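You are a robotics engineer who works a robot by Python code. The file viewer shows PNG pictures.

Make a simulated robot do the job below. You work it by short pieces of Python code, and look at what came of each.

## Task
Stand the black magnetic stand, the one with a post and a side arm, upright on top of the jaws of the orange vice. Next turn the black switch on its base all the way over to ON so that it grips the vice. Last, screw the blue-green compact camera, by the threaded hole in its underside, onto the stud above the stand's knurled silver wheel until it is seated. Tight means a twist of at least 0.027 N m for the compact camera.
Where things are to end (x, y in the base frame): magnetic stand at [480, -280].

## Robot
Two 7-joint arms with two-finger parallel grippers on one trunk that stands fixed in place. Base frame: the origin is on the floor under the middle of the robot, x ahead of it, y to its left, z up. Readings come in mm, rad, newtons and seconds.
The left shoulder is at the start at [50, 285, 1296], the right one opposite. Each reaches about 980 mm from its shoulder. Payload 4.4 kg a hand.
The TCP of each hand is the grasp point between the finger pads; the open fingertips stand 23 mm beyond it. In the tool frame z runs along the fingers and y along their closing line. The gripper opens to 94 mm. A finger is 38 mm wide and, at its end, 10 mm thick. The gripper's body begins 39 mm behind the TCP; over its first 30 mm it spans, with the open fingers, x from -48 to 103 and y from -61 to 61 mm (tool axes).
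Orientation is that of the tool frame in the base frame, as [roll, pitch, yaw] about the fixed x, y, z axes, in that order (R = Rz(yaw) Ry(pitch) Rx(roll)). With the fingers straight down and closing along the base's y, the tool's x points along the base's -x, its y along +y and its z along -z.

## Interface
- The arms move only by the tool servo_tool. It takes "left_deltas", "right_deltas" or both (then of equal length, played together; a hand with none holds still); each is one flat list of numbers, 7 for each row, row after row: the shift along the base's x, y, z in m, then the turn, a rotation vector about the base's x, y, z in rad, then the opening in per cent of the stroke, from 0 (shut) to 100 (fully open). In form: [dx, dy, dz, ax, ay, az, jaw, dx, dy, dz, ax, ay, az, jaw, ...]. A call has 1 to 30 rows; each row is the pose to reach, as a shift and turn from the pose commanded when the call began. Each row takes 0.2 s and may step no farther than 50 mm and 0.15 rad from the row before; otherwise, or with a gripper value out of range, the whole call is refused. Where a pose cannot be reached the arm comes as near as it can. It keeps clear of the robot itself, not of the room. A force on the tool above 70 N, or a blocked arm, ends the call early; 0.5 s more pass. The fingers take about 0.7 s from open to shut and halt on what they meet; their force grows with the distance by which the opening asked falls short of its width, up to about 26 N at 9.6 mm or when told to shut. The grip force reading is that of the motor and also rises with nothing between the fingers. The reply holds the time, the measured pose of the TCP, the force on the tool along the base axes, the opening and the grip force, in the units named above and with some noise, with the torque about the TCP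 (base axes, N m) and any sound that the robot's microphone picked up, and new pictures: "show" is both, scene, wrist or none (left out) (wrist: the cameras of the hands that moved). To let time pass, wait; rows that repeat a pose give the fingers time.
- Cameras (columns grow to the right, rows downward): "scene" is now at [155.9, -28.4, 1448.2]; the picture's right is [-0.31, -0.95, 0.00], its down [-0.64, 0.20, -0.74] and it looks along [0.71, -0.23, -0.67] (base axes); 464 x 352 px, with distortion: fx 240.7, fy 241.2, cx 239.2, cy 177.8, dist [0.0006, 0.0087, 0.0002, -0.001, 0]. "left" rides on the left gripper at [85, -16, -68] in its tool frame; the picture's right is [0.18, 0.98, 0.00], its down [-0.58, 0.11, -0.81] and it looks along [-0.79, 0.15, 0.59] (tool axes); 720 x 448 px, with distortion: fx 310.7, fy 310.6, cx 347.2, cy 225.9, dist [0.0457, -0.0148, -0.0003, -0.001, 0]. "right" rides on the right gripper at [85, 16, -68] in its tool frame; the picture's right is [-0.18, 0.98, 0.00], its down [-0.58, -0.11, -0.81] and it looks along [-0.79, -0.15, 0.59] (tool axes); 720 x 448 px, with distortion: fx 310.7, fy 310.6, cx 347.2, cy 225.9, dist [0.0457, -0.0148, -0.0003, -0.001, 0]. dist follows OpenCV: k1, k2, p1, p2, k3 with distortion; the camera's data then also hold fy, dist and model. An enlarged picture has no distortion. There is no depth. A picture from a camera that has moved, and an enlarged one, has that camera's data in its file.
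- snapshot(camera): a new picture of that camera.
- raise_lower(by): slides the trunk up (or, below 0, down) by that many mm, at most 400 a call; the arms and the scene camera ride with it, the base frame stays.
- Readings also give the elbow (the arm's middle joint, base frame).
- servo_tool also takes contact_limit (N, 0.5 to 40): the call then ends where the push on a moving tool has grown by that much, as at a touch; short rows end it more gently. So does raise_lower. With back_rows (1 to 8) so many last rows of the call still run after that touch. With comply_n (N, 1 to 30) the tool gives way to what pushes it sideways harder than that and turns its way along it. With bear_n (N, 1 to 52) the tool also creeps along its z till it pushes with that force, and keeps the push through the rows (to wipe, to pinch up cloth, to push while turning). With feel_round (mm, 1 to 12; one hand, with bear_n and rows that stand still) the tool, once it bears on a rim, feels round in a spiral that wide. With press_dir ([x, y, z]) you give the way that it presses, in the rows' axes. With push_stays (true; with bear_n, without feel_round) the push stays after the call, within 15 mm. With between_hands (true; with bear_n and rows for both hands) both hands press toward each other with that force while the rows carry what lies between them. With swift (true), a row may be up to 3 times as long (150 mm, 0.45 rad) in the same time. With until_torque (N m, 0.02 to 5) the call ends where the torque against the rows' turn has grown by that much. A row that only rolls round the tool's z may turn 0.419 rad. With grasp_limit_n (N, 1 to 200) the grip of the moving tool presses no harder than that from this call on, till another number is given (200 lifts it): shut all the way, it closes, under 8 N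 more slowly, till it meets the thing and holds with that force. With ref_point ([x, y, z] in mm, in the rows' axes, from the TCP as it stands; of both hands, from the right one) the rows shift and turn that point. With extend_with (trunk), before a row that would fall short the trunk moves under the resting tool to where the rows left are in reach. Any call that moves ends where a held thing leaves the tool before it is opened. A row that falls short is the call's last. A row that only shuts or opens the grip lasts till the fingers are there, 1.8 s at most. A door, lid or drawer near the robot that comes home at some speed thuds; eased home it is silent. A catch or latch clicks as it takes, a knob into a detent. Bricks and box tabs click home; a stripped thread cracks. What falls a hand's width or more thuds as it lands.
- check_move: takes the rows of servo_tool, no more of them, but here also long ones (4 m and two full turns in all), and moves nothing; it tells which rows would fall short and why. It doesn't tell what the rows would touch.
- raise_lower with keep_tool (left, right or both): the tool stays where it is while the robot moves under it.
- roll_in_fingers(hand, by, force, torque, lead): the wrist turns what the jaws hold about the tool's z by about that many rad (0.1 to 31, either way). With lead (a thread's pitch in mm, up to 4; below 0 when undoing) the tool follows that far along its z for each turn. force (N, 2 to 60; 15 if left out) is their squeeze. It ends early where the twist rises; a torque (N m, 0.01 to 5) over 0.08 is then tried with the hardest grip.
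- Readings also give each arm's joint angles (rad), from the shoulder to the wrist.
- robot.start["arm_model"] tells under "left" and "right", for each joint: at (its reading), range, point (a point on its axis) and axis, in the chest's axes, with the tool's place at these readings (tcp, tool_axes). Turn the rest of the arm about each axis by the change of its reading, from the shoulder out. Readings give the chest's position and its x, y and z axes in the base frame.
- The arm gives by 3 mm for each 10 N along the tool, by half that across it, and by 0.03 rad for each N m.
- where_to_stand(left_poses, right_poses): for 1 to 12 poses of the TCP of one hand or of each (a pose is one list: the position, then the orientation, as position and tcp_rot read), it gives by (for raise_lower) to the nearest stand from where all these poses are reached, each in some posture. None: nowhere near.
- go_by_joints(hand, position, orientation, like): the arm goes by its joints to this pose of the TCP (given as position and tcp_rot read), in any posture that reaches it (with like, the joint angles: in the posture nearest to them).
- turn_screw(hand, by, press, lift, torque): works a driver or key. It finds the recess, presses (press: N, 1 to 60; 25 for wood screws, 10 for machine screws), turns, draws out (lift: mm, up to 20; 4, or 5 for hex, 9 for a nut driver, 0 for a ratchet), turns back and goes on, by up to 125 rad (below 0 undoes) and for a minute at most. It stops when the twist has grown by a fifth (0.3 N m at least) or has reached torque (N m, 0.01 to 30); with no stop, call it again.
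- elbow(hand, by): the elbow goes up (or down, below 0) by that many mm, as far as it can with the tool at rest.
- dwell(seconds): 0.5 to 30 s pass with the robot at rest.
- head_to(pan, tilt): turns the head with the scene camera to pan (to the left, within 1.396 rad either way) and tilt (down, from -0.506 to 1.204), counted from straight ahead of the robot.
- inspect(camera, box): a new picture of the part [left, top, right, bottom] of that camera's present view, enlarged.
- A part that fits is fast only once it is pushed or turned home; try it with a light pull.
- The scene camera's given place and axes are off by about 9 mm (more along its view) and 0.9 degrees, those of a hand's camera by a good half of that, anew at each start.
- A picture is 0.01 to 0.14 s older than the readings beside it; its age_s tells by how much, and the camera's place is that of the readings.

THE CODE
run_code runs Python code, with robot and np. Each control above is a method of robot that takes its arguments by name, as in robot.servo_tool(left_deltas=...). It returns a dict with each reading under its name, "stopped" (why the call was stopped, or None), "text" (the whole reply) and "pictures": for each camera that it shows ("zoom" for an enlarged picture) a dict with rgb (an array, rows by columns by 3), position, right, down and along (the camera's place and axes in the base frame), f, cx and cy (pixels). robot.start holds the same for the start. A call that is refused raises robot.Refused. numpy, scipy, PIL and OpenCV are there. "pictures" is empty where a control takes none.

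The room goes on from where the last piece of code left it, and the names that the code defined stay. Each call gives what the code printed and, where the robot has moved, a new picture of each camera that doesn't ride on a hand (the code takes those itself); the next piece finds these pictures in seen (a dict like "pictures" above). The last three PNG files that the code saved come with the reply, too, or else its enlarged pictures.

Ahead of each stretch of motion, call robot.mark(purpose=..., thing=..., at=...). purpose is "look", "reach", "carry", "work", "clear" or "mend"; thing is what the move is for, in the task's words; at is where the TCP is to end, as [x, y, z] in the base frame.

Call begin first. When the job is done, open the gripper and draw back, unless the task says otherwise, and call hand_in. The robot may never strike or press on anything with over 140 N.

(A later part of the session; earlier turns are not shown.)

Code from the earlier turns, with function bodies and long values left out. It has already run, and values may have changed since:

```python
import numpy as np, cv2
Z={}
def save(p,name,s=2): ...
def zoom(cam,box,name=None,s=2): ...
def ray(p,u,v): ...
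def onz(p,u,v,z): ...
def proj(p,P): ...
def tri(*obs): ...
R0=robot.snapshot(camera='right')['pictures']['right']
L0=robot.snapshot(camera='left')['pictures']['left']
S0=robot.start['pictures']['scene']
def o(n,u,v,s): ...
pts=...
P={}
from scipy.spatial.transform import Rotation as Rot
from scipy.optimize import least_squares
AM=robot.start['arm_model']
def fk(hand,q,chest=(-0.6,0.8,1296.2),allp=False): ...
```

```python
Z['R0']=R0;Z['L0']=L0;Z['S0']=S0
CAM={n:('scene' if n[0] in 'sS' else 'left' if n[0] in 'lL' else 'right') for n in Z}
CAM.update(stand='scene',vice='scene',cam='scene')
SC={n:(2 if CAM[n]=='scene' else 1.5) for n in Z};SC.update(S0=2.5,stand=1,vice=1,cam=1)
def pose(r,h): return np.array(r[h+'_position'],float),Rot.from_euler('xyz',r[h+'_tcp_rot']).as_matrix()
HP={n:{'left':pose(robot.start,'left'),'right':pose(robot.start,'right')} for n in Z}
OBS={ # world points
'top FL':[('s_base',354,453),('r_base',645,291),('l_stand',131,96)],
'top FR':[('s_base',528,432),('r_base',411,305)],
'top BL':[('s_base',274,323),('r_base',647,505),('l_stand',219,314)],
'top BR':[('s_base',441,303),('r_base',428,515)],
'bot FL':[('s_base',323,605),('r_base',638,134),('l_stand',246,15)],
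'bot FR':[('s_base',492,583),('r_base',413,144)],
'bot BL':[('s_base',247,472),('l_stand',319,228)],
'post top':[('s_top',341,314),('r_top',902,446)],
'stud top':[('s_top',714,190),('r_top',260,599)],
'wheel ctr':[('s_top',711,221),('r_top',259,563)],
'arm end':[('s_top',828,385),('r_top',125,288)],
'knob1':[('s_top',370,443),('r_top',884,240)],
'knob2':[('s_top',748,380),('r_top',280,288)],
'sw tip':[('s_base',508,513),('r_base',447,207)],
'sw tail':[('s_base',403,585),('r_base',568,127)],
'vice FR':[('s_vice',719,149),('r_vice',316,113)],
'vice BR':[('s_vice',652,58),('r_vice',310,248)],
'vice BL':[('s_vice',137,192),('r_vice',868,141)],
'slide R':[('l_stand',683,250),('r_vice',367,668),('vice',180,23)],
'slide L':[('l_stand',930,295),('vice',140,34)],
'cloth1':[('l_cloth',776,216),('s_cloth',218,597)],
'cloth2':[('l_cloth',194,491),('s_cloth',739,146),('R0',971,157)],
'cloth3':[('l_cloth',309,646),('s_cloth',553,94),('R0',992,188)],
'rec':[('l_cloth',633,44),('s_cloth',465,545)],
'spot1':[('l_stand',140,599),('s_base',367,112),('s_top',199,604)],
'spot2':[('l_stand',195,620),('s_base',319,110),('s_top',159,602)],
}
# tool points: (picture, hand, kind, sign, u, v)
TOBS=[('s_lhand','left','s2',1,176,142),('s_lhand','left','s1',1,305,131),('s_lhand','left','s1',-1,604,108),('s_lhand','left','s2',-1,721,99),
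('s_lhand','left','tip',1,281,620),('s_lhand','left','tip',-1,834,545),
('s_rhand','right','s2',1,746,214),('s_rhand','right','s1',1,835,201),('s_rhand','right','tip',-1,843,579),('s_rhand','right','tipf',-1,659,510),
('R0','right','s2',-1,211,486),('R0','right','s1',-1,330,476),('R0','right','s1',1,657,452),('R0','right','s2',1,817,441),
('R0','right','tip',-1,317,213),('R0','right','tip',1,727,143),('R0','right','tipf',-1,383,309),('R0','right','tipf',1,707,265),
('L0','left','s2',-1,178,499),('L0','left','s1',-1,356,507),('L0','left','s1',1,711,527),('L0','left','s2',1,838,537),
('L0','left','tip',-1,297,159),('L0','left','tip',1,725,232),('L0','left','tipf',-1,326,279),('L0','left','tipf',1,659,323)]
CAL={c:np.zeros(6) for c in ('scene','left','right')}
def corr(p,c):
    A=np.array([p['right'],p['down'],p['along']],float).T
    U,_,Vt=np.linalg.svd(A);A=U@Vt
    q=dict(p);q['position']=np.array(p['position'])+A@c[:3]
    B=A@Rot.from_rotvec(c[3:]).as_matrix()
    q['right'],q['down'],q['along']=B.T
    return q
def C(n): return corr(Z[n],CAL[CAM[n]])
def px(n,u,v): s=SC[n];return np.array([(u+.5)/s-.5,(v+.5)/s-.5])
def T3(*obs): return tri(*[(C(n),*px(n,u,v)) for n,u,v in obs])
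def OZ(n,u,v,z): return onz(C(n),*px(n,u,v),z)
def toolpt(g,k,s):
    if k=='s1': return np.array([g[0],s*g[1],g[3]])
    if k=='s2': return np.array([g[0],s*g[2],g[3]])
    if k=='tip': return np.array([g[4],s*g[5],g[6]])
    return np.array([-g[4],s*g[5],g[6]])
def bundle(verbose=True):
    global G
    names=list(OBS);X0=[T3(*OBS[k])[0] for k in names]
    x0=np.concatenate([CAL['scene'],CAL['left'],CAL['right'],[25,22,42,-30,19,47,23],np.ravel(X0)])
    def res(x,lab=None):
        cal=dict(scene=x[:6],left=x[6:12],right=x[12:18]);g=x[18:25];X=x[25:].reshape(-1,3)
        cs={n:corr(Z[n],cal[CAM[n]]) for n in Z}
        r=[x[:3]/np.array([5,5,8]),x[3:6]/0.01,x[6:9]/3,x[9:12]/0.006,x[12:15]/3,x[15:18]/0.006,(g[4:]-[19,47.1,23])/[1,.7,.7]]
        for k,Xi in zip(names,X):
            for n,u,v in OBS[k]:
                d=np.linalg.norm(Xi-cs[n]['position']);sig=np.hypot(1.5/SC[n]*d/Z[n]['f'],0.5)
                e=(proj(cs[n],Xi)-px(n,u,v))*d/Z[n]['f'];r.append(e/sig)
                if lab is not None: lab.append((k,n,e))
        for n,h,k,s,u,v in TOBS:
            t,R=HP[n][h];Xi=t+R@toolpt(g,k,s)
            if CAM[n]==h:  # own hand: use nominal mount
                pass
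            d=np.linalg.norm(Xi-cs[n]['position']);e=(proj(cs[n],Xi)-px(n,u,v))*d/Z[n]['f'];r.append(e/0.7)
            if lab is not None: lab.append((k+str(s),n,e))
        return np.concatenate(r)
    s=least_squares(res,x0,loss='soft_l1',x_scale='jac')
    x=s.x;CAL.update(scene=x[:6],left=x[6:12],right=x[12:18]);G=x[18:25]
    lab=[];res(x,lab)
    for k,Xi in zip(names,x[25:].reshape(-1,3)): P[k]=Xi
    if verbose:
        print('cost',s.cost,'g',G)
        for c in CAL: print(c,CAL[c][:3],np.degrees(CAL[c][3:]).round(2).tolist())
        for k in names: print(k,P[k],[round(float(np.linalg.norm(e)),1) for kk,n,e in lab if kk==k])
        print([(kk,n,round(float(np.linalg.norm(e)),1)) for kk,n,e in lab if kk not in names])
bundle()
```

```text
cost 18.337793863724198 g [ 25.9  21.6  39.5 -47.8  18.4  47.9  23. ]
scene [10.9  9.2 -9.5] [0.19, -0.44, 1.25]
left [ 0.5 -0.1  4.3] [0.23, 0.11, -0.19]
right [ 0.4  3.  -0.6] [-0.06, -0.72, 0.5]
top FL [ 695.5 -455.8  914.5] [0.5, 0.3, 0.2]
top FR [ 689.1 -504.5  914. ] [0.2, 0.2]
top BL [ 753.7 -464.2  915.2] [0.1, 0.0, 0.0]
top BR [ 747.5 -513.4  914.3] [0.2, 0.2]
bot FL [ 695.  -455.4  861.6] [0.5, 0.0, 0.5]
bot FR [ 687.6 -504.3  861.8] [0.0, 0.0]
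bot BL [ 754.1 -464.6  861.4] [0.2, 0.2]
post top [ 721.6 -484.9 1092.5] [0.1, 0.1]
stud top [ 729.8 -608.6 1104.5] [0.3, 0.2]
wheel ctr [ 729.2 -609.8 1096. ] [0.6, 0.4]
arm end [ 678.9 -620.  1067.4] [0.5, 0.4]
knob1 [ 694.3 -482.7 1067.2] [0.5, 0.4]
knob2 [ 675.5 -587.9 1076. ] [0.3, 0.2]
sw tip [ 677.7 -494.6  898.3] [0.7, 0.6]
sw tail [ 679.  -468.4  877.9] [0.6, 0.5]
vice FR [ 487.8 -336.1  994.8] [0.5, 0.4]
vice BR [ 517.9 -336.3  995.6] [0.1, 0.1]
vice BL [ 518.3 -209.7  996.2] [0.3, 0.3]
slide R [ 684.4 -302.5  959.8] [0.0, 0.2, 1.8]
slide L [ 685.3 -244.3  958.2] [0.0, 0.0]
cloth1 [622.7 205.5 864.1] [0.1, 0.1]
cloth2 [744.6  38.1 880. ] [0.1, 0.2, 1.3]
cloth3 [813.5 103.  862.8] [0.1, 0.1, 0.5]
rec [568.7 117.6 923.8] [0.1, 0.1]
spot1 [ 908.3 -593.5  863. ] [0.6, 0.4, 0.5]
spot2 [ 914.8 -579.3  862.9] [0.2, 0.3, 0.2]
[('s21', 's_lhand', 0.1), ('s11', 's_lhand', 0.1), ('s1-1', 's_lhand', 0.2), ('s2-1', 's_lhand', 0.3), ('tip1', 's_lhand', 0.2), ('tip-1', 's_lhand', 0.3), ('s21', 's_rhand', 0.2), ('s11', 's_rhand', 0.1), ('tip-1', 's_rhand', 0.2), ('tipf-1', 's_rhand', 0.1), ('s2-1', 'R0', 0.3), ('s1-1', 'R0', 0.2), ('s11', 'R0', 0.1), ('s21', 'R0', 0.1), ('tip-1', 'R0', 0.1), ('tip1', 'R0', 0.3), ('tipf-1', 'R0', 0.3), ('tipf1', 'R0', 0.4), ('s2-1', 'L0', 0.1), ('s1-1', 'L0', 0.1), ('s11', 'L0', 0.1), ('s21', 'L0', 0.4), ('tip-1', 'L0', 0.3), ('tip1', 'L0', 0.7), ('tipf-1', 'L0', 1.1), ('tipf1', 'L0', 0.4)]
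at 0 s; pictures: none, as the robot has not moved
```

```python
zt=995.5
for k,(u,v) in dict(fixFL=(190,293),fixFR=(719,149),plateBL=(235,371),plateBR=(778,221),plateFL=(256,412),plateFR=(803,257)).items(): print(k,OZ('s_vice',u,v,zt))
def OY(n,u,v,y):
    o_,d=ray(C(n),*px(n,u,v));return o_+d*(y-o_[1])/d[1]
for k,(u,v,y) in dict(stepL=(266,424,-209.7),frontL=(315,524,-209.7),stepR=(803,272,-336),frontR=(862,360,-336)).items(): print(k,OY('s_vice',u,v,y))
for k,(u,v) in dict(ball=(537,310),end=(555,393),collar=(484,272),lowball=(448,625)).items(): print(k,OY('s_vfront',u,v,-273))
for k,(u,v) in dict(a=(164,73),b=(200,56),c=(225,140),d=(191,157),ring=(213,160)).items(): print(k,OZ('cam',u,v,921))
print('bench edge',OZ('s_vfront',0,320,862),OZ('s_vfront',927,32,862))
zoom('scene',[115,225,175,285],'s_cam',2);CAM['s_cam']='scene';SC['s_cam']=2
def ik(hand,T,R,q0,w=0.02):
    lo,hi=np.array(AM[hand]['range']).T
    def f(q):
        t,r=fk(hand,q);return np.concatenate([(t-T)/100,Rot.from_matrix(r@R.T).as_rotvec(),w*(q-q0)])
    s=least_squares(f,np.clip(q0,lo+1e-3,hi-1e-3),bounds=(lo,hi));return s.x,np.linalg.norm(s.fun[:6])
def Rfrom(z,x):
    z=np.array(z,float);z/=np.linalg.norm(z);x=np.array(x,float);x-=z*(x@z);x/=np.linalg.norm(x);return np.array([x,np.cross(z,x),z]).T
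yaw=np.radians(-8.2);Rg=Rfrom([np.cos(yaw),np.sin(yaw),0],[0,0,1])
t0,R0r=pose(robot.start,'right');q0=np.array(robot.start['right_joint angles'])
rv=Rot.from_matrix(Rg@R0r.T).as_rotvec();print(rv.round(3).tolist(),np.linalg.norm(rv))
Tpre=np.array([721.5,-484.8,962])-100*Rg[:,2]
for sgn in (1,-1):
    v=rv if sgn==1 else rv*(1-2*np.pi/np.linalg.norm(rv))
    q=q0.copy();print('sgn',sgn)
    for s in np.linspace(0,1,21)[1:]:
        q,e=ik('right',t0+s*(Tpre-t0),Rot.from_rotvec(v*s).as_matrix()@R0r,q)
        if round(s*20)%4==0: print(round(s,2),q.round(2).tolist(),round(e,3),fk('right',q,allp=True)[2][3])
    rows=[]
    for s in np.linspace(0,1,25)[1:]: rows+=list(s*(Tpre-t0)/1000)+list(v*s)+[100]
    print(robot.check_move(right_deltas=rows)['text'])
```

```text
fixFL [ 488.1 -209.5  995.5]
fixFR [ 487.8 -335.7  995.5]
plateBL [ 465.8 -210.   995.5]
plateBR [ 465.  -336.4  995.5]
plateFL [ 454.8 -209.8  995.5]
plateFR [ 454.3 -335.8  995.5]
stepL [ 450.1 -209.7  997.4]
frontL [ 426.4 -209.7  994.7]
stepR [ 453.3 -336.   991.8]
frontR [ 430.1 -336.   989.3]
ball [ 369.6 -273.   946.3]
end [ 353.2 -273.   927.4]
collar [ 394.2 -273.   928.5]
lowball [ 362.2 -273.   746.8]
a [576.1 133.4 921. ]
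b [583.6 105.4 921. ]
c [498.9  89.3 921. ]
d [493.  113.7 921. ]
ring [485.2  98.4 921. ]
bench edge [ 463.9 -140.2  862. ] [ 463.  -514.4  862. ]
[-2.148, 0.153, 2.148] 3.041980170060652
sgn 1
0.2 [-0.28, 2.3, 0.25, 2.21, 1.75, -1.35, 0.39] 0.0 [ 146.2 -593.6 1564. ]
0.4 [-0.56, 2.51, 0.22, 2.23, 1.25, -1.28, 0.37] 0.0 [ 247.4 -529.3 1574.6]
0.6 [-0.87, 2.57, 0.2, 2.18, 0.68, -1.45, 0.29] 0.0 [ 333.3 -509.6 1509.3]
0.8 [-1.14, 2.57, 0.15, 2.02, 0.12, -1.55, 0.05] 0.0 [ 379.7 -510.4 1424.9]
1.0 [-1.15, 2.57, 0.0, 1.86, -0.38, -1.11, -0.19] 0.388 [ 379.3 -512.9 1421.2]
right hand would fall short: row 20, 21, 22, 23, 24 (row 20: joint 1, 2 at its end (1 is at the shoulder); short by 7.0 mm and 0.035 rad; another posture of the arm reaches the last pose; with extend_with the robot looks for a place from which the rows are in reach)
sgn -1
0.2 [0.04, 1.86, 0.03, 2.09, 2.19, -1.17, 0.89] 0.0 [  64.4 -686.6 1417.3]
0.4 [0.19, 1.72, -0.34, 2.05, 2.35, -0.7, 1.02] 0.0 [  57.2 -700.3 1356.4]
0.6 [-0.24, 1.54, -0.11, 2.0, 2.86, -0.23, 0.76] 0.004 [  65.6 -704.  1278.6]
0.8 [-0.1, 1.03, -0.16, 1.91, 2.86, 0.07, 0.81] 0.0 [  46.2 -641.8 1075. ]
1.0 [-0.01, 0.42, 0.03, 1.75, 2.72, 0.25, 0.84] 0.0 [  64.8 -457.6  913.4]
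every row is in reach
at 0 s; pictures: scene, s_cam.png
```

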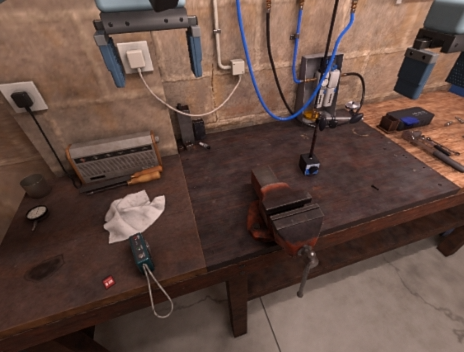

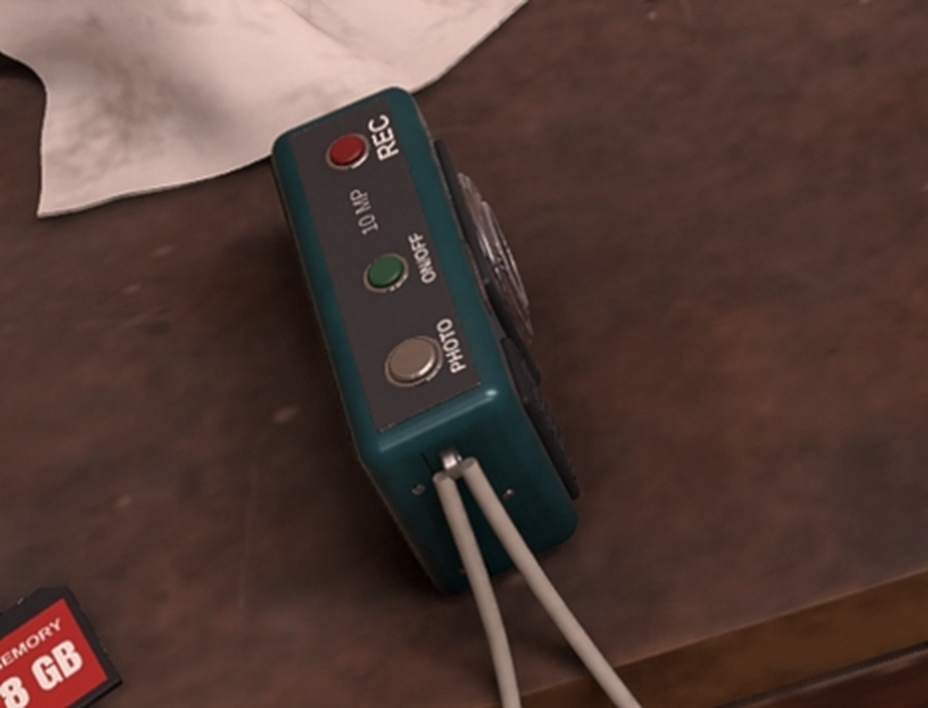

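```python
CMD={h:pose(robot.start,h) for h in ('left','right')}
CMD['right']=(np.array([399.3,-433.,1315.5]),Rfrom([0,0,-1],[-1,0,0]))
LAST=robot.start
def Rx(d): return Rot.from_euler('x',d,degrees=True).as_matrix()
def Ry(d): return Rot.from_euler('y',d,degrees=True).as_matrix()
def Rz(d): return Rot.from_euler('z',d,degrees=True).as_matrix()
def rows_of(hand,poses):
    t0,R0_=CMD[hand];rows=[];prev=np.zeros(3)
    for T,R,j in poses:
        v=Rot.from_matrix(R@R0_.T).as_rotvec();n=np.linalg.norm(v)
        if n>1e-6:
            c=[v*(1+2*np.pi*k/n) for k in (-2,-1,0,1,2)];v=min(c,key=lambda w:np.linalg.norm(w-prev))
        prev=v;rows+=list((np.array(T)-t0)/1000)+list(v)+[float(j)]
    return [float(x) for x in rows]
def check(hand,poses):
    return robot.check_move(**{hand+'_deltas':rows_of(hand,poses)})['text']
Rh=Rfrom([1,0,0],[0,0,1])
Tg=np.array([721.5,-484.8,950.])-3*Rg[:,2];Tpre=Tg-90*Rg[:,2]
v=rv*(1-2*np.pi/np.linalg.norm(rv));t0,R0r=CMD['right']
app=[(t0+s*(Tpre-t0),Rot.from_rotvec(v*s).as_matrix()@R0r,100) for s in (.25,.5,.75,1)]
seq=app+[(Tg,Rg,100),(Tg+[0,0,165],Rg,0),(np.array([477,-280,1110]),Rh,0),(np.array([477,-280,1083]),Rh,0),(np.array([400,-280,1083]),Rh,50),
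 (np.array([400,-280,1030]),Rx(60)@Ry(12)@Rh,30),(np.array([425,-280,1025]),Rx(60)@Ry(12)@Rh,30),(np.array([425,-280,1025]),Ry(12)@Rh,0),(np.array([425,-280,1025]),Rx(-65)@Ry(12)@Rh,0)]
print(check('right',seq))
print(check('right',app))
zoom('scene',[85,0,205,60],'s_lbody',2);CAM['s_lbody']='scene';SC['s_lbody']=2
zoom('scene',[384,0,464,60],'s_rbody',2);CAM['s_rbody']='scene';SC['s_rbody']=2
```

```text
right hand would fall short: row 9, 10 (row 9: joint 4 at its end (1 is at the shoulder); short by 13.0 mm and 0.0 rad; another posture of the arm reaches the last pose; with extend_with the robot looks for a place from which the rows are in reach)
every row is in reach
at 0 s; pictures: scene, s_lbody.png, s_rbody.png
```

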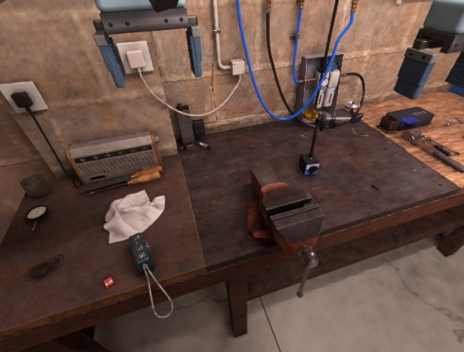

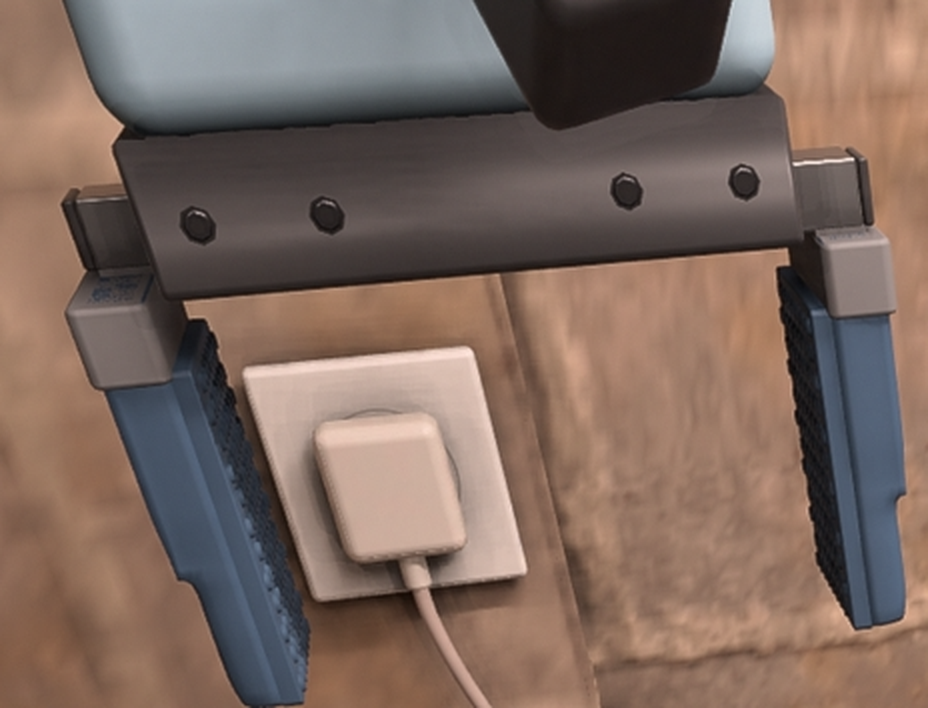

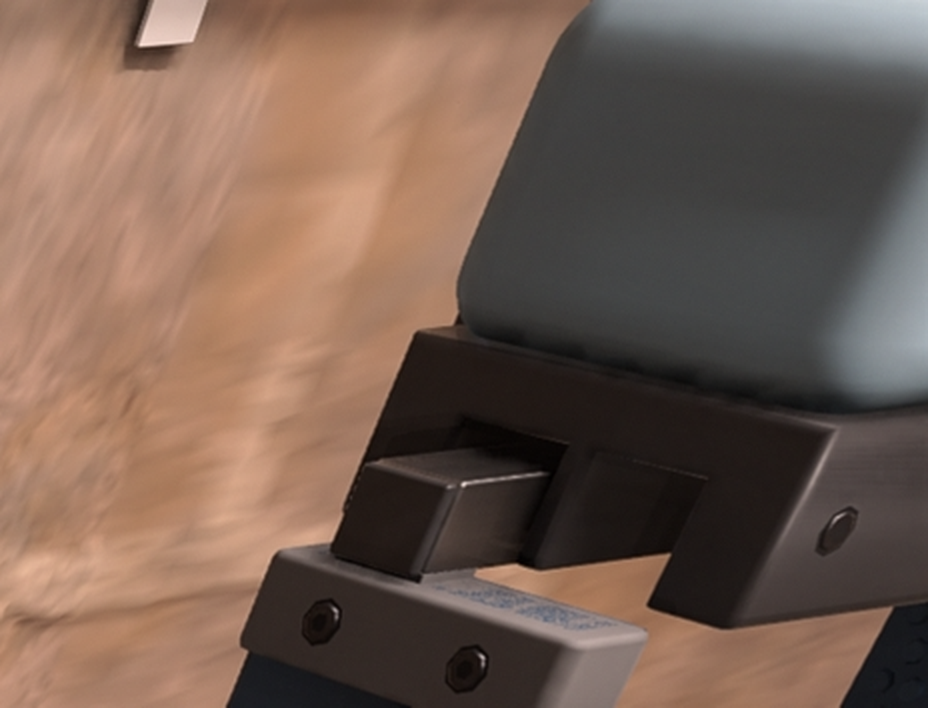

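```python
base=app+[(Tg,Rg,100),(Tg+[0,0,165],Rg,0),(np.array([477,-280,1105]),Rh,0),(np.array([477,-280,1083]),Rh,0)]
for tl in (0,10,15):
    Rs=lambda a:Rx(a)@Ry(tl)@Rh
    seq=base+[(np.array([440,-280,1080]),Rh,50),(np.array([410,-280,1060]),Rx(25)@Ry(tl/2)@Rh,40),(np.array([400,-283,1030]),Rs(60),30),(np.array([425,-280,1025]),Rs(60),30),(np.array([425,-280,1025]),Rs(0),0),(np.array([425,-280,1025]),Rs(-65),0),(np.array([400,-276,1030]),Rs(-65),0),(np.array([400,-230,1080]),Ry(20)@Rs(-65),0)]
    print(tl,check('right',seq))
print(robot.where_to_stand(right_poses=[list(T)+list(Rot.from_matrix(R).as_euler('xyz')) for T,R,j in seq[4:]])['text'])
```

```text
0 right hand would fall short: row 16 (row 16: joint 4 at its end (1 is at the shoulder); short by 40.0 mm and 0.227 rad; the last pose is in reach with the trunk moved by 50.0 mm; with extend_with the robot looks for a place from which the rows are in reach)
10 right hand would fall short: row 16 (row 16: joint 4 at its end (1 is at the shoulder); short by 43.0 mm and 0.227 rad; the last pose is in reach with the trunk moved by 50.0 mm; with extend_with the robot looks for a place from which the rows are in reach)
15 right hand would fall short: row 16 (row 16: joint 4 at its end (1 is at the shoulder); short by 40.0 mm and 0.227 rad; the last pose is in reach with the trunk moved by 50.0 mm; with extend_with the robot looks for a place from which the rows are in reach)
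by: 100.0
at 0 s; pictures: scene
```

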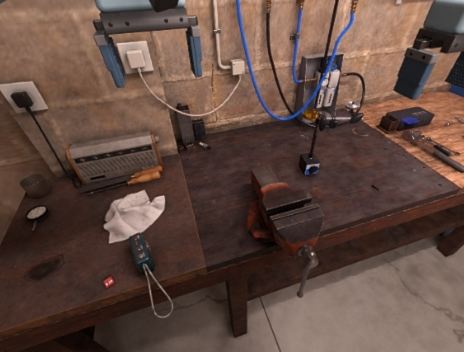

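```python
import warnings;warnings.filterwarnings('ignore')
def ease(n,ramp):
    w=np.array([min(1,(i+1)/(ramp+1),(n-i)/(ramp+1)) for i in range(n)]);return np.cumsum(w)/w.sum()
def run(hand,poses,**kw):
    global LAST
    r=robot.servo_tool(**{hand+'_deltas':rows_of(hand,poses)},**kw);LAST=r
    t,R=pose(r,hand)
    if r['stopped'] is None and 'bear_n' not in kw and 'comply_n' not in kw: CMD[hand]=(np.array(poses[-1][0],float),poses[-1][1])
    else: CMD[hand]=(t,R)
    print(r['text']);print('err',t-poses[-1][0],np.degrees(Rot.from_matrix(R@poses[-1][1].T).as_rotvec()))
    return r
def reg(n,p,cam,s,r=None):
    r=r or LAST
    Z[n]=p;CAM[n]=cam;SC[n]=s;HP[n]={h:pose(r,h) for h in ('left','right') if h+'_position' in r};save(p,n+'.png',s)
def shot(cam,n,box=None):
    s=2 if cam=='scene' else 1.5
    p=robot.inspect(camera=cam,box=[int(b) for b in box])['pictures']['zoom'] if box is not None else robot.snapshot(camera=cam)['pictures'][cam]
    reg(n,p,cam,s);return p
def aim(cam,n,X,w):
    p=corr(robot.snapshot(camera=cam)['pictures'][cam],CAL[cam]);u,v=proj(p,X)
    H,W=p['rgb'].shape[:2];h=w*H/W
    l=np.clip(u-w/2,0,W-w);t=np.clip(v-h/2,0,H-h)
    return shot(cam,n,[l,t,l+w,t+h])
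robot.mark(purpose='reach',thing='magnetic stand',at=[float(x) for x in Tg])
t0,R0r=CMD['right']
poses=[(t0+s*(Tpre-t0),Rot.from_rotvec(v*s).as_matrix()@R0r,100-45*s) for s in ease(30,5)]
print(check('right',poses))
r=run('right',poses)
shot('right','r1');aim('right','r1_base',[700,-482,895],260)
```

```text
every row is in reach
time: 6.5
left_position: [510.6, -35.6, 1349.2]
left_tcp_rot: [3.141, -0.001, -3.139]
left_ft_force: [0.3, 0.5, 0.1]
left_wrist_torque: [0.03, 0.0, -0.03]
left_grip_width: 94.2
left_grip_force: 0.1
left_joint angles: [1.691, 0.154, -1.185, 1.6, 1.712, -1.967, 1.499]
left_elbow: [463.6, 330.2, 1353.1]
right_position: [631.9, -470.7, 949.4]
right_tcp_rot: [1.63, -1.568, 1.37]
right_ft_force: [-0.3, -0.8, 0.9]
right_wrist_torque: [0.01, -0.01, 0.01]
right_grip_width: 52.0
right_grip_force: 0.1
right_joint angles: [0.01, 0.536, -0.093, 1.707, 2.368, 0.302, 1.293]
right_elbow: [76.4, -497.2, 936.7]
right joints allow a turn about the tool's z of: [2.269, -5.236]
trunk travel left (down, up): [-375.0, 188.0]
chest position: [-0.5, 0.8, 1296.6]
chest axes: [[1.0, 0.0, -0.0001], [0.0, 1.0, 0.0001], [0.0001, -0.0001, 1.0]]
head pan, tilt: [-0.311, 0.735]
err [ 2.4  0.8 -0.6] [-0.1  0.  -0. ]
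at 6 s; pictures: scene, r1.png, r1_base.png
```

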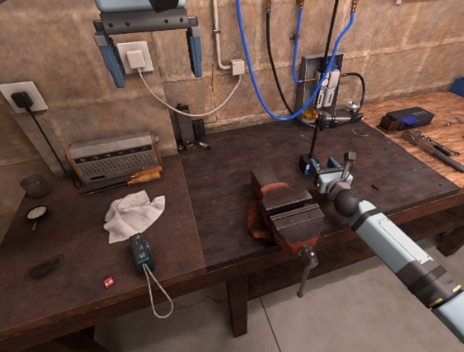

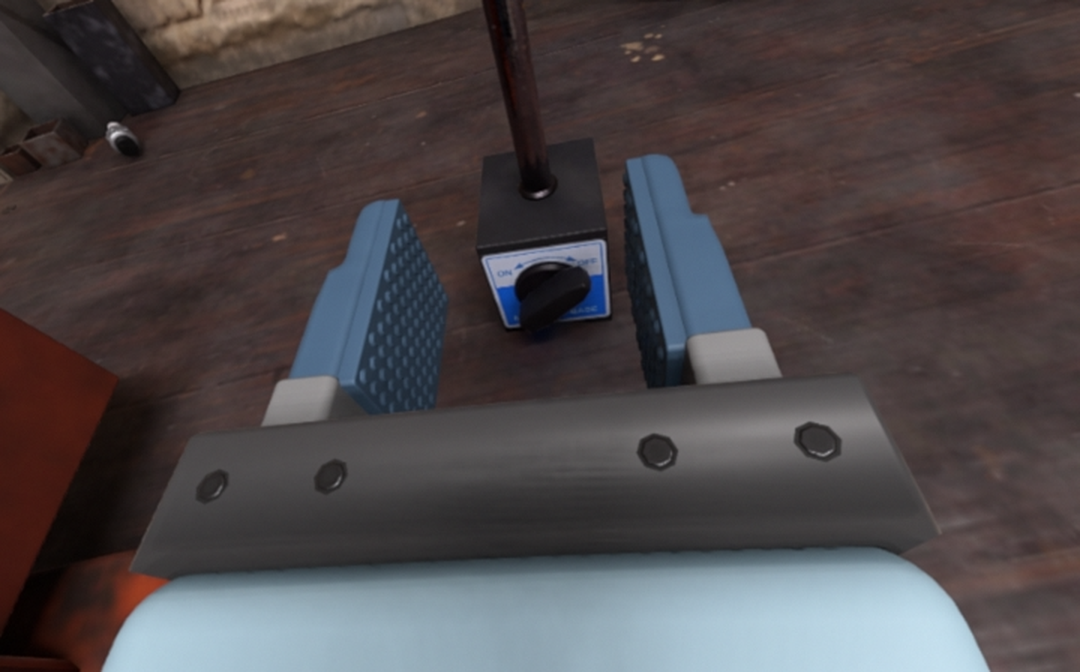

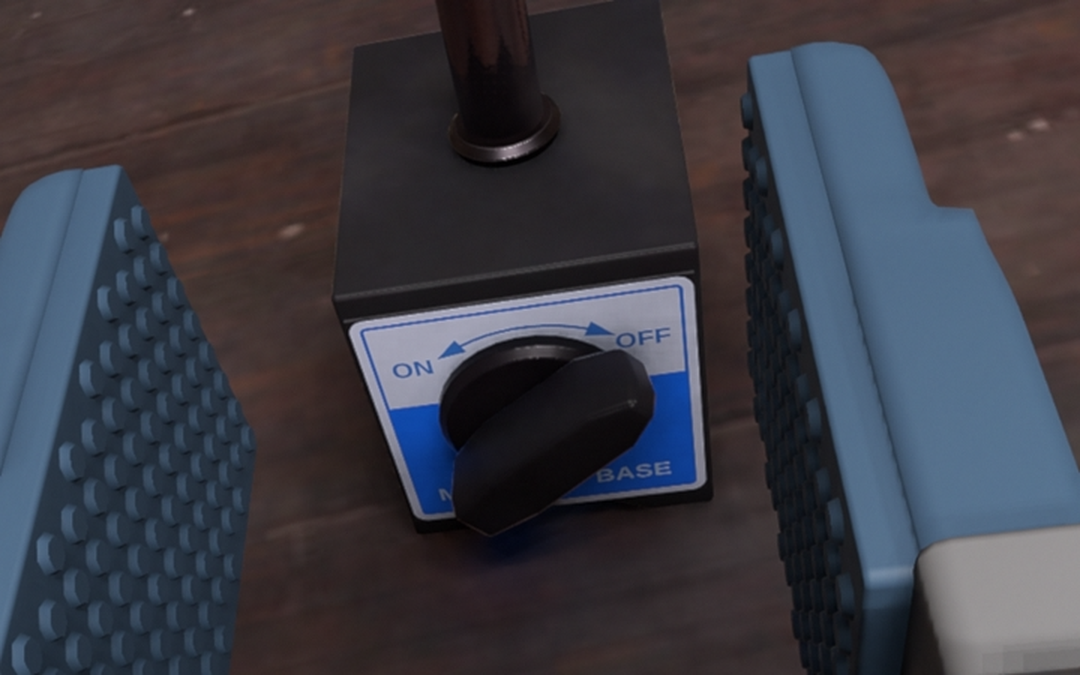

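```python
for k,uv in {'top FL':(333,298),'top FR':(695,245),'top BL':(354,47),'bot FL':(418,533),'bot FR':(713,498)}.items(): OBS[k].append(('r1_base',*uv))
OBS['spot1'].append(('r1',658,57));OBS['spot2'].append(('r1',635,58))
bundle()
def bright(n,g=0.55):
    a=(255*(Z[n]['rgb']/255.)**g).astype(np.uint8);save({'rgb':a},n+'.png',SC[n])
aim('right','r1_sw',[685,-480,888],120);bright('r1_sw');bright('r_base');bright('s_base')
```

```text
cost 19.66544304653867 g [ 26.   21.7  39.5 -48.4  18.4  48.   22.5]
scene [ 11.4   8.7 -10.2] [0.15, -0.5, 1.22]
left [0.4 0.5 3.8] [0.29, 0.19, -0.21]
right [ 0.2  3.5 -1. ] [-0.03, -0.64, 0.48]
top FL [ 695.1 -454.9  915.4] [0.3, 0.6, 0.3, 0.3]
top FR [ 688.6 -503.6  915. ] [0.3, 0.2, 0.1]
top BL [ 753.4 -463.4  915.9] [0.2, 0.1, 0.1, 0.1]
top BR [ 747.  -512.5  915.1] [0.3, 0.2]
bot FL [ 694.6 -454.6  862.2] [0.6, 0.1, 0.4, 0.0]
bot FR [ 687.  -503.4  862.7] [0.1, 0.1, 0.1]
bot BL [ 753.9 -464.   861.7] [0.3, 0.3]
post top [ 721.2 -484.1 1093.1] [0.1, 0.1]
stud top [ 729.6 -607.8 1105. ] [0.2, 0.2]
wheel ctr [ 728.9 -609.  1096.6] [0.6, 0.5]
arm end [ 678.7 -619.3 1068. ] [0.6, 0.4]
knob1 [ 693.9 -482.  1067.8] [0.4, 0.3]
knob2 [ 675.3 -587.2 1076.6] [0.3, 0.2]
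sw tip [ 677.2 -493.8  899.1] [0.8, 0.6]
sw tail [ 678.5 -467.6  878.8] [0.5, 0.4]
vice FR [ 487.3 -335.7  995.7] [0.5, 0.4]
vice BR [ 517.4 -335.9  996.4] [0.1, 0.1]
vice BL [ 517.7 -209.3  997.1] [0.3, 0.3]
slide R [ 683.9 -301.8  960.6] [0.1, 0.3, 1.6]
slide L [ 685.  -243.8  958.6] [0.0, 0.0]
cloth1 [621.6 205.7 865.1] [0.2, 0.2]
cloth2 [743.3  38.5 881.2] [0.2, 0.2, 1.2]
cloth3 [811.9 103.4 864. ] [0.2, 0.1, 0.7]
rec [567.8 117.8 924.6] [0.2, 0.2]
spot1 [ 909.4 -593.7  862.1] [0.7, 0.2, 0.6, 1.0]
spot2 [ 915.2 -578.8  862.7] [0.1, 0.2, 0.3, 0.4]
[('s21', 's_lhand', 0.1), ('s11', 's_lhand', 0.1), ('s1-1', 's_lhand', 0.2), ('s2-1', 's_lhand', 0.3), ('tip1', 's_lhand', 0.1), ('tip-1', 's_lhand', 0.3), ('s21', 's_rhand', 0.2), ('s11', 's_rhand', 0.1), ('tip-1', 's_rhand', 0.2), ('tipf-1', 's_rhand', 0.3), ('s2-1', 'R0', 0.3), ('s1-1', 'R0', 0.2), ('s11', 'R0', 0.0), ('s21', 'R0', 0.1), ('tip-1', 'R0', 0.0), ('tip1', 'R0', 0.3), ('tipf-1', 'R0', 0.4), ('tipf1', 'R0', 0.5), ('s2-1', 'L0', 0.2), ('s1-1', 'L0', 0.2), ('s11', 'L0', 0.1), ('s21', 'L0', 0.4), ('tip-1', 'L0', 0.3), ('tip1', 'L0', 0.7), ('tipf-1', 'L0', 1.1), ('tipf1', 'L0', 0.4)]
at 6 s; pictures: r1_sw.png, r_base.png, s_base.png
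```

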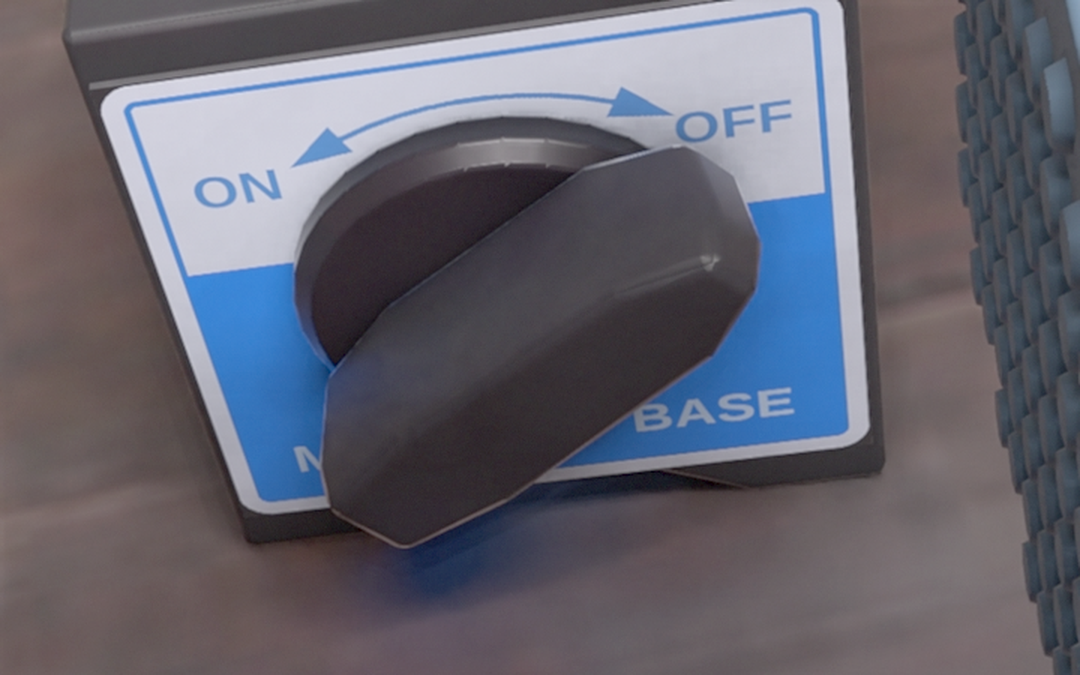

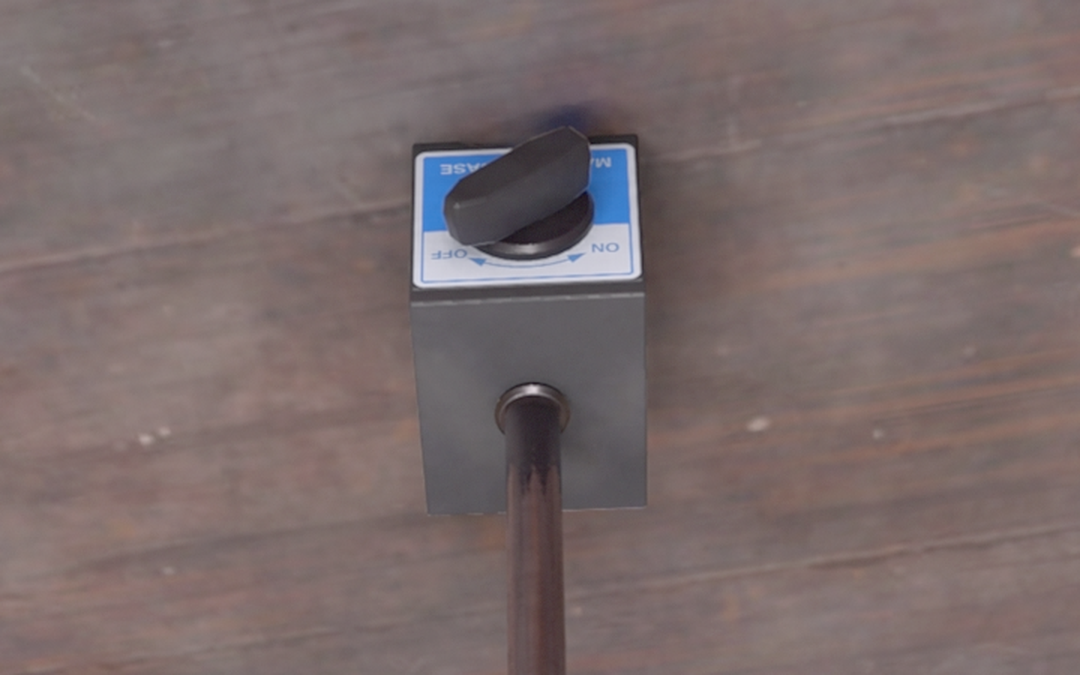

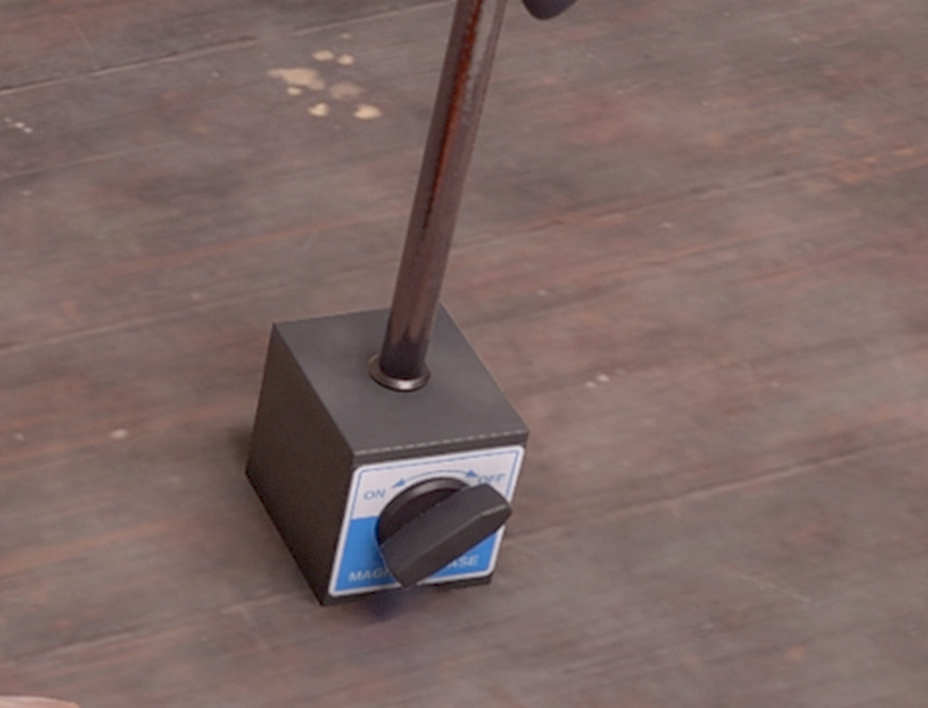

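```python
cB=(P['top FL']+P['top FR']+P['top BL']+P['top BR'])/4
ex=(P['top BL']+P['top BR']-P['top FL']-P['top FR'])/2;print('len',np.linalg.norm(ex));ex[2]=0;ex/=np.linalg.norm(ex)
yawS=np.degrees(np.arctan2(ex[1],ex[0]));RS=Rz(yawS);OS=np.array([cB[0],cB[1],862.2]);print(OS,yawS)
toS=lambda X:RS.T@(X-OS)
def onS(n,u,v,x):
    o_,d=ray(C(n),*px(n,u,v));o_=toS(o_);d=RS.T@d;return o_+d*(x-o_[0])/d[0]
for k in P:
    if k.split()[0] in('top','bot','post','stud','wheel','arm','knob1','knob2','sw'): print(k,toS(P[k]))
for k,uv in dict(blueL=(189,276),blueR=(825,193),hubtop=(505,117),hubL=(294,290),ON=(238,189),OFF=(735,122),arrL=(292,167),arrR=(672,114)).items(): print(k,onS('r1_sw',*uv,-29.6))
for k,obs in dict(tail=[('r1_sw',404,547),('r_base',568,127),('s_base',404,586)],tail2=[('r1_sw',330,510),('r_base',589,141),('s_base',390,571)],tipback=[('r1_sw',682,146),('r_base',466,245),('s_base',485,483)],tip=[('r1_sw',757,278),('r_base',445,204),('s_base',511,512)],hl=[('r1_sw',711,263),('r_base',459,206)]).items():
    X,e=T3(*obs);print(k,toS(X),e)
for x in (-33,-45):
    print(x,[onS('r1_sw',*uv,x) for uv in [(582,169),(389,306),(330,373),(682,146),(712,355),(510,499),(404,547),(757,285),(622,290)]])
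t,R=pose(LAST,'right');print('post in tool',R.T@(np.array([OS[0],OS[1],950])-t))
# post edges in r1
for uv in [(440,10),(527,10),(462,120),(545,105)]: print(onS('r1_base',*uv,0))
```

```text
len 58.98793138351226
[ 721.  -483.6  862.2] -8.457740641987773
top FL [-29.8  24.5  53.2]
top FR [-29.2 -24.5  52.8]
top BL [29.  24.7 53.7]
top BR [ 29.9 -24.7  52.9]
bot FL [-30.4  24.8   0. ]
bot FR [-30.7 -24.6   0.5]
post top [  0.3  -0.5 230.9]
stud top [  26.8 -121.6  242.8]
wheel ctr [  26.3 -122.8  234.4]
arm end [ -21.9 -140.4  205.8]
knob1 [-27.   -2.4 205.6]
knob2 [ -30.  -109.2  214.4]
sw tip [-41.8 -16.5  36.9]
sw tail [-44.4   9.6  16.6]
bot BL [29.7 24.2 -0.5]
blueL [-29.6  22.3  30. ]
blueR [-29.6 -21.9  29.8]
hubtop [-29.6  -1.7  41. ]
hubL [-29.6  15.3  27.2]
ON [-29.6  17.   37.8]
OFF [-29.6 -16.5  37.6]
arrL [-29.6  12.9  39.1]
arrR [-29.6 -12.5  39.1]
tail [-44.9   9.6  16.7] [0.4, 0.1, 0.4]
tail2 [-44.5  14.   21.7] [0.7, 0.4, 1.0]
tipback [-34.3 -12.9  40.8] [0.1, 0.1, 0.1]
tip [-43.1 -16.8  37.6] [0.2, 0.5, 0.3]
hl [-42.  -13.9  37.9] [0.1, 0.1]
-33 [array([-33. ,  -6.4,  38.7]), array([-33. ,   8.4,  28. ]), array([-33. ,  13.8,  21.8]), array([-33. , -13. ,  39.5]), array([-33. , -13. ,  18.6]), array([-33. ,   3.4,   4.9]), array([-33. ,  12.3,   0.5]), array([-33. , -16.7,  25.3]), array([-33. ,  -7.6,  26.5])]
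-45 [array([-45. ,  -7.4,  50.9]), array([-45. ,   6.1,  41.2]), array([-45. ,  11. ,  35.6]), array([-45. , -13.3,  51.7]), array([-45. , -13.4,  32.6]), array([-45. ,   1.5,  20.2]), array([-45. ,   9.6,  16.2]), array([-45. , -16.7,  38.7]), array([-45. ,  -8.4,  39.9])]
post in tool [ 0.6  0.2 90. ]
[ 0.   5.5 74.7]
[ 0.  -6.  72.4]
[ 0.   6.  57.1]
[ 0.  -6.3 57.3]
at 6 s; pictures: none, as the robot has not moved
```

```python
t,R=pose(LAST,'right');CMD['right']=(t,Rg)
Tg=np.array([OS[0],OS[1],950.])-3*Rg[:,2]
robot.mark(purpose='reach',thing='magnetic stand',at=[float(x) for x in Tg])
poses=[(t+s*(Tg-t),Rg,55-22*s) for s in ease(7,3)]+[(Tg,Rg,0)]*2
r=run('right',poses)
shot('right','r2');aim('scene','s2',[700,-500,990],110)
```

```text
time: 8.9
left_position: [510.6, -35.5, 1349.2]
left_tcp_rot: [3.141, -0.001, -3.139]
left_ft_force: [-0.1, 0.1, 0.0]
left_mean force: [0.21, -0.23, -0.08]
left_wrist_torque: [0.02, 0.02, -0.01]
left_grip_width: 94.2
left_grip_force: 0.0
left_joint angles: [1.691, 0.154, -1.185, 1.6, 1.712, -1.967, 1.499]
left_elbow: [463.6, 330.2, 1353.1]
right_position: [718.1, -483.4, 950.9]
right_tcp_rot: [0.46, -1.568, 2.541]
right_ft_force: [1.2, 1.2, 1.0]
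right_mean force: [0.41, 0.86, -0.09]
right_wrist_torque: [0.06, -0.28, -0.03]
right_grip_width: 11.5
right_grip_force: 26.2
right_joint angles: [0.241, 0.499, -0.155, 1.457, 2.363, 0.232, 1.29]
right_elbow: [158.1, -479.5, 943.0]
right joints allow a turn about the tool's z of: [2.269, -5.411]
trunk travel left (down, up): [-375.0, 188.0]
chest position: [-0.6, 0.9, 1296.6]
chest axes: [[1.0, 0.0, 0.0], [0.0, 1.0, -0.0001], [0.0, 0.0001, 1.0]]
head pan, tilt: [-0.311, 0.735]
err [ 0.1 -0.2  0.9] [-0.1 -0.1  0.1]
at 9 s; pictures: scene, r2.png, s2.png
```

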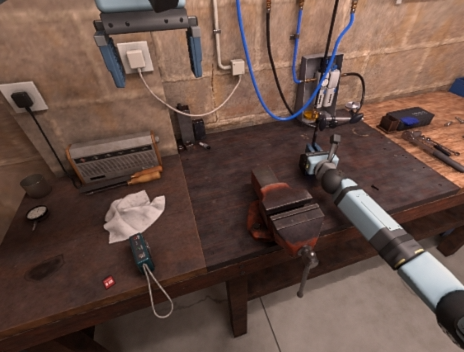

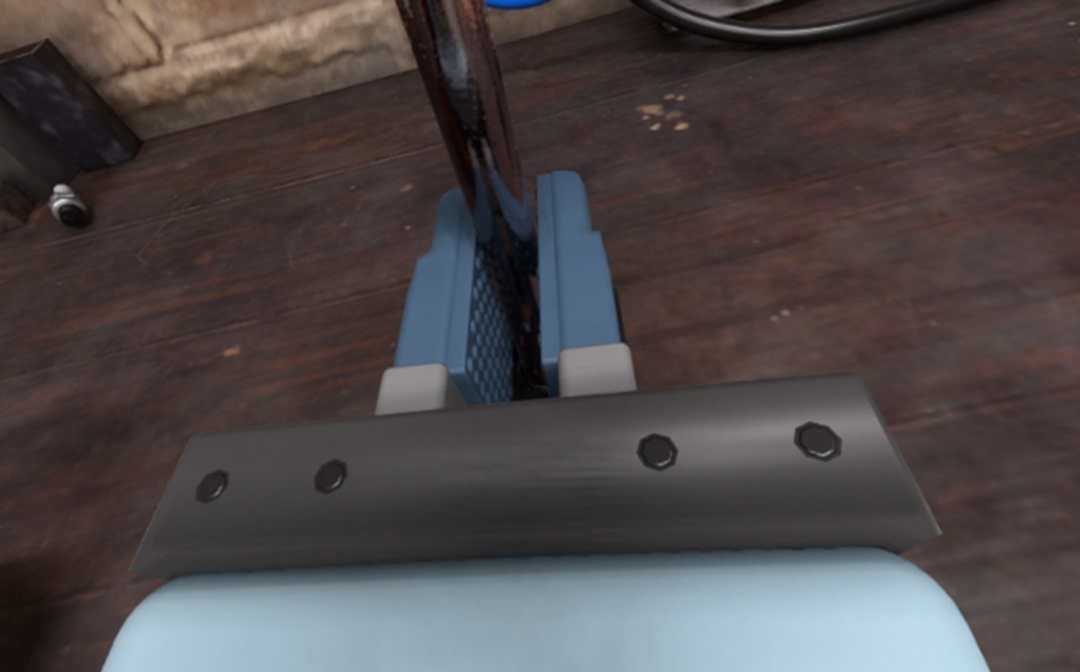

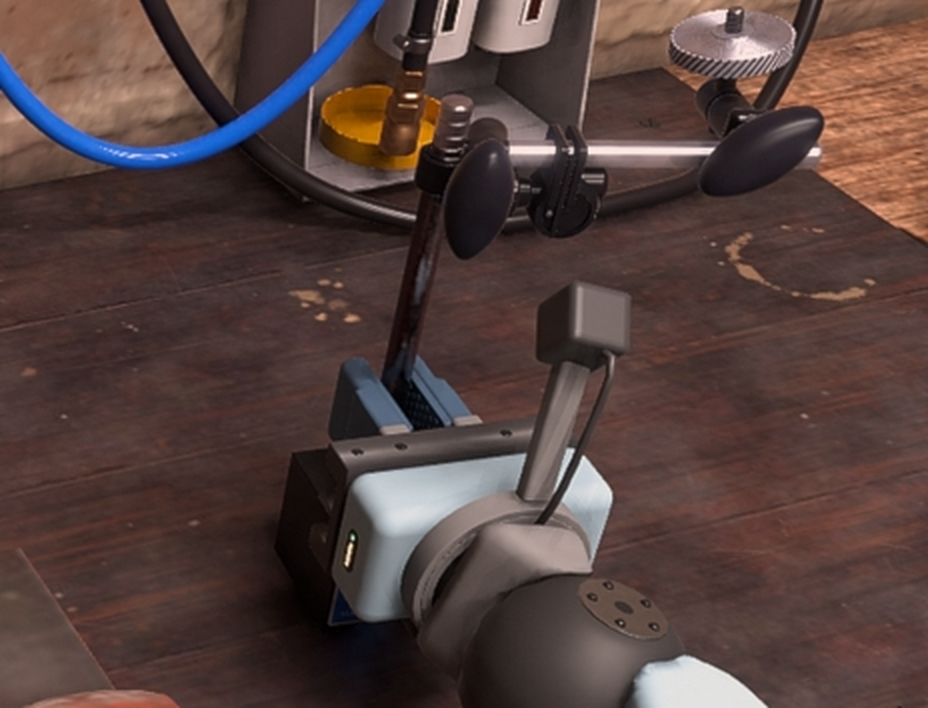

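```python
Tgrip,Rgrip=pose(LAST,'right')
robot.mark(purpose='carry',thing='magnetic stand',at=[477,-280,1085])
t=CMD['right'][0]
poses=[(t+s*np.array([0,0,50.]),Rg,0) for s in ease(7,3)]
r=run('right',poses)
aim('scene','s3',[700,-500,1030],110);shot('right','r3')
```

```text
time: 11.2
left_position: [512.4, -36.0, 1346.9]
left_tcp_rot: [3.14, -0.003, -3.139]
left_ft_force: [-0.8, -0.2, -0.4]
left_wrist_torque: [0.0, -0.01, -0.01]
left_grip_width: 94.2
left_grip_force: 0.0
left_joint angles: [1.691, 0.154, -1.185, 1.6, 1.712, -1.967, 1.499]
left_elbow: [463.6, 330.2, 1353.1]
right_position: [716.4, -483.0, 1000.7]
right_tcp_rot: [-1.927, -1.563, -1.355]
right_ft_force: [-0.2, 0.2, -15.2]
right_wrist_torque: [0.2, 0.01, 0.02]
right_grip_width: 11.5
right_grip_force: 25.6
right_joint angles: [0.276, 0.635, -0.262, 1.566, 2.543, 0.367, 1.262]
right_elbow: [162.6, -530.2, 971.4]
right joints allow a turn about the tool's z of: [2.269, -5.585]
trunk travel left (down, up): [-375.0, 188.0]
chest position: [1.2, -1.3, 1296.0]
chest axes: [[1.0, 0.0, -0.0017], [0.0, 1.0, 0.0012], [0.0017, -0.0012, 1.0]]
head pan, tilt: [-0.311, 0.735]
err [-1.6  0.2  0.7] [0.4 0.1 0.2]
at 11 s; pictures: scene, s3.png, r3.png
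```

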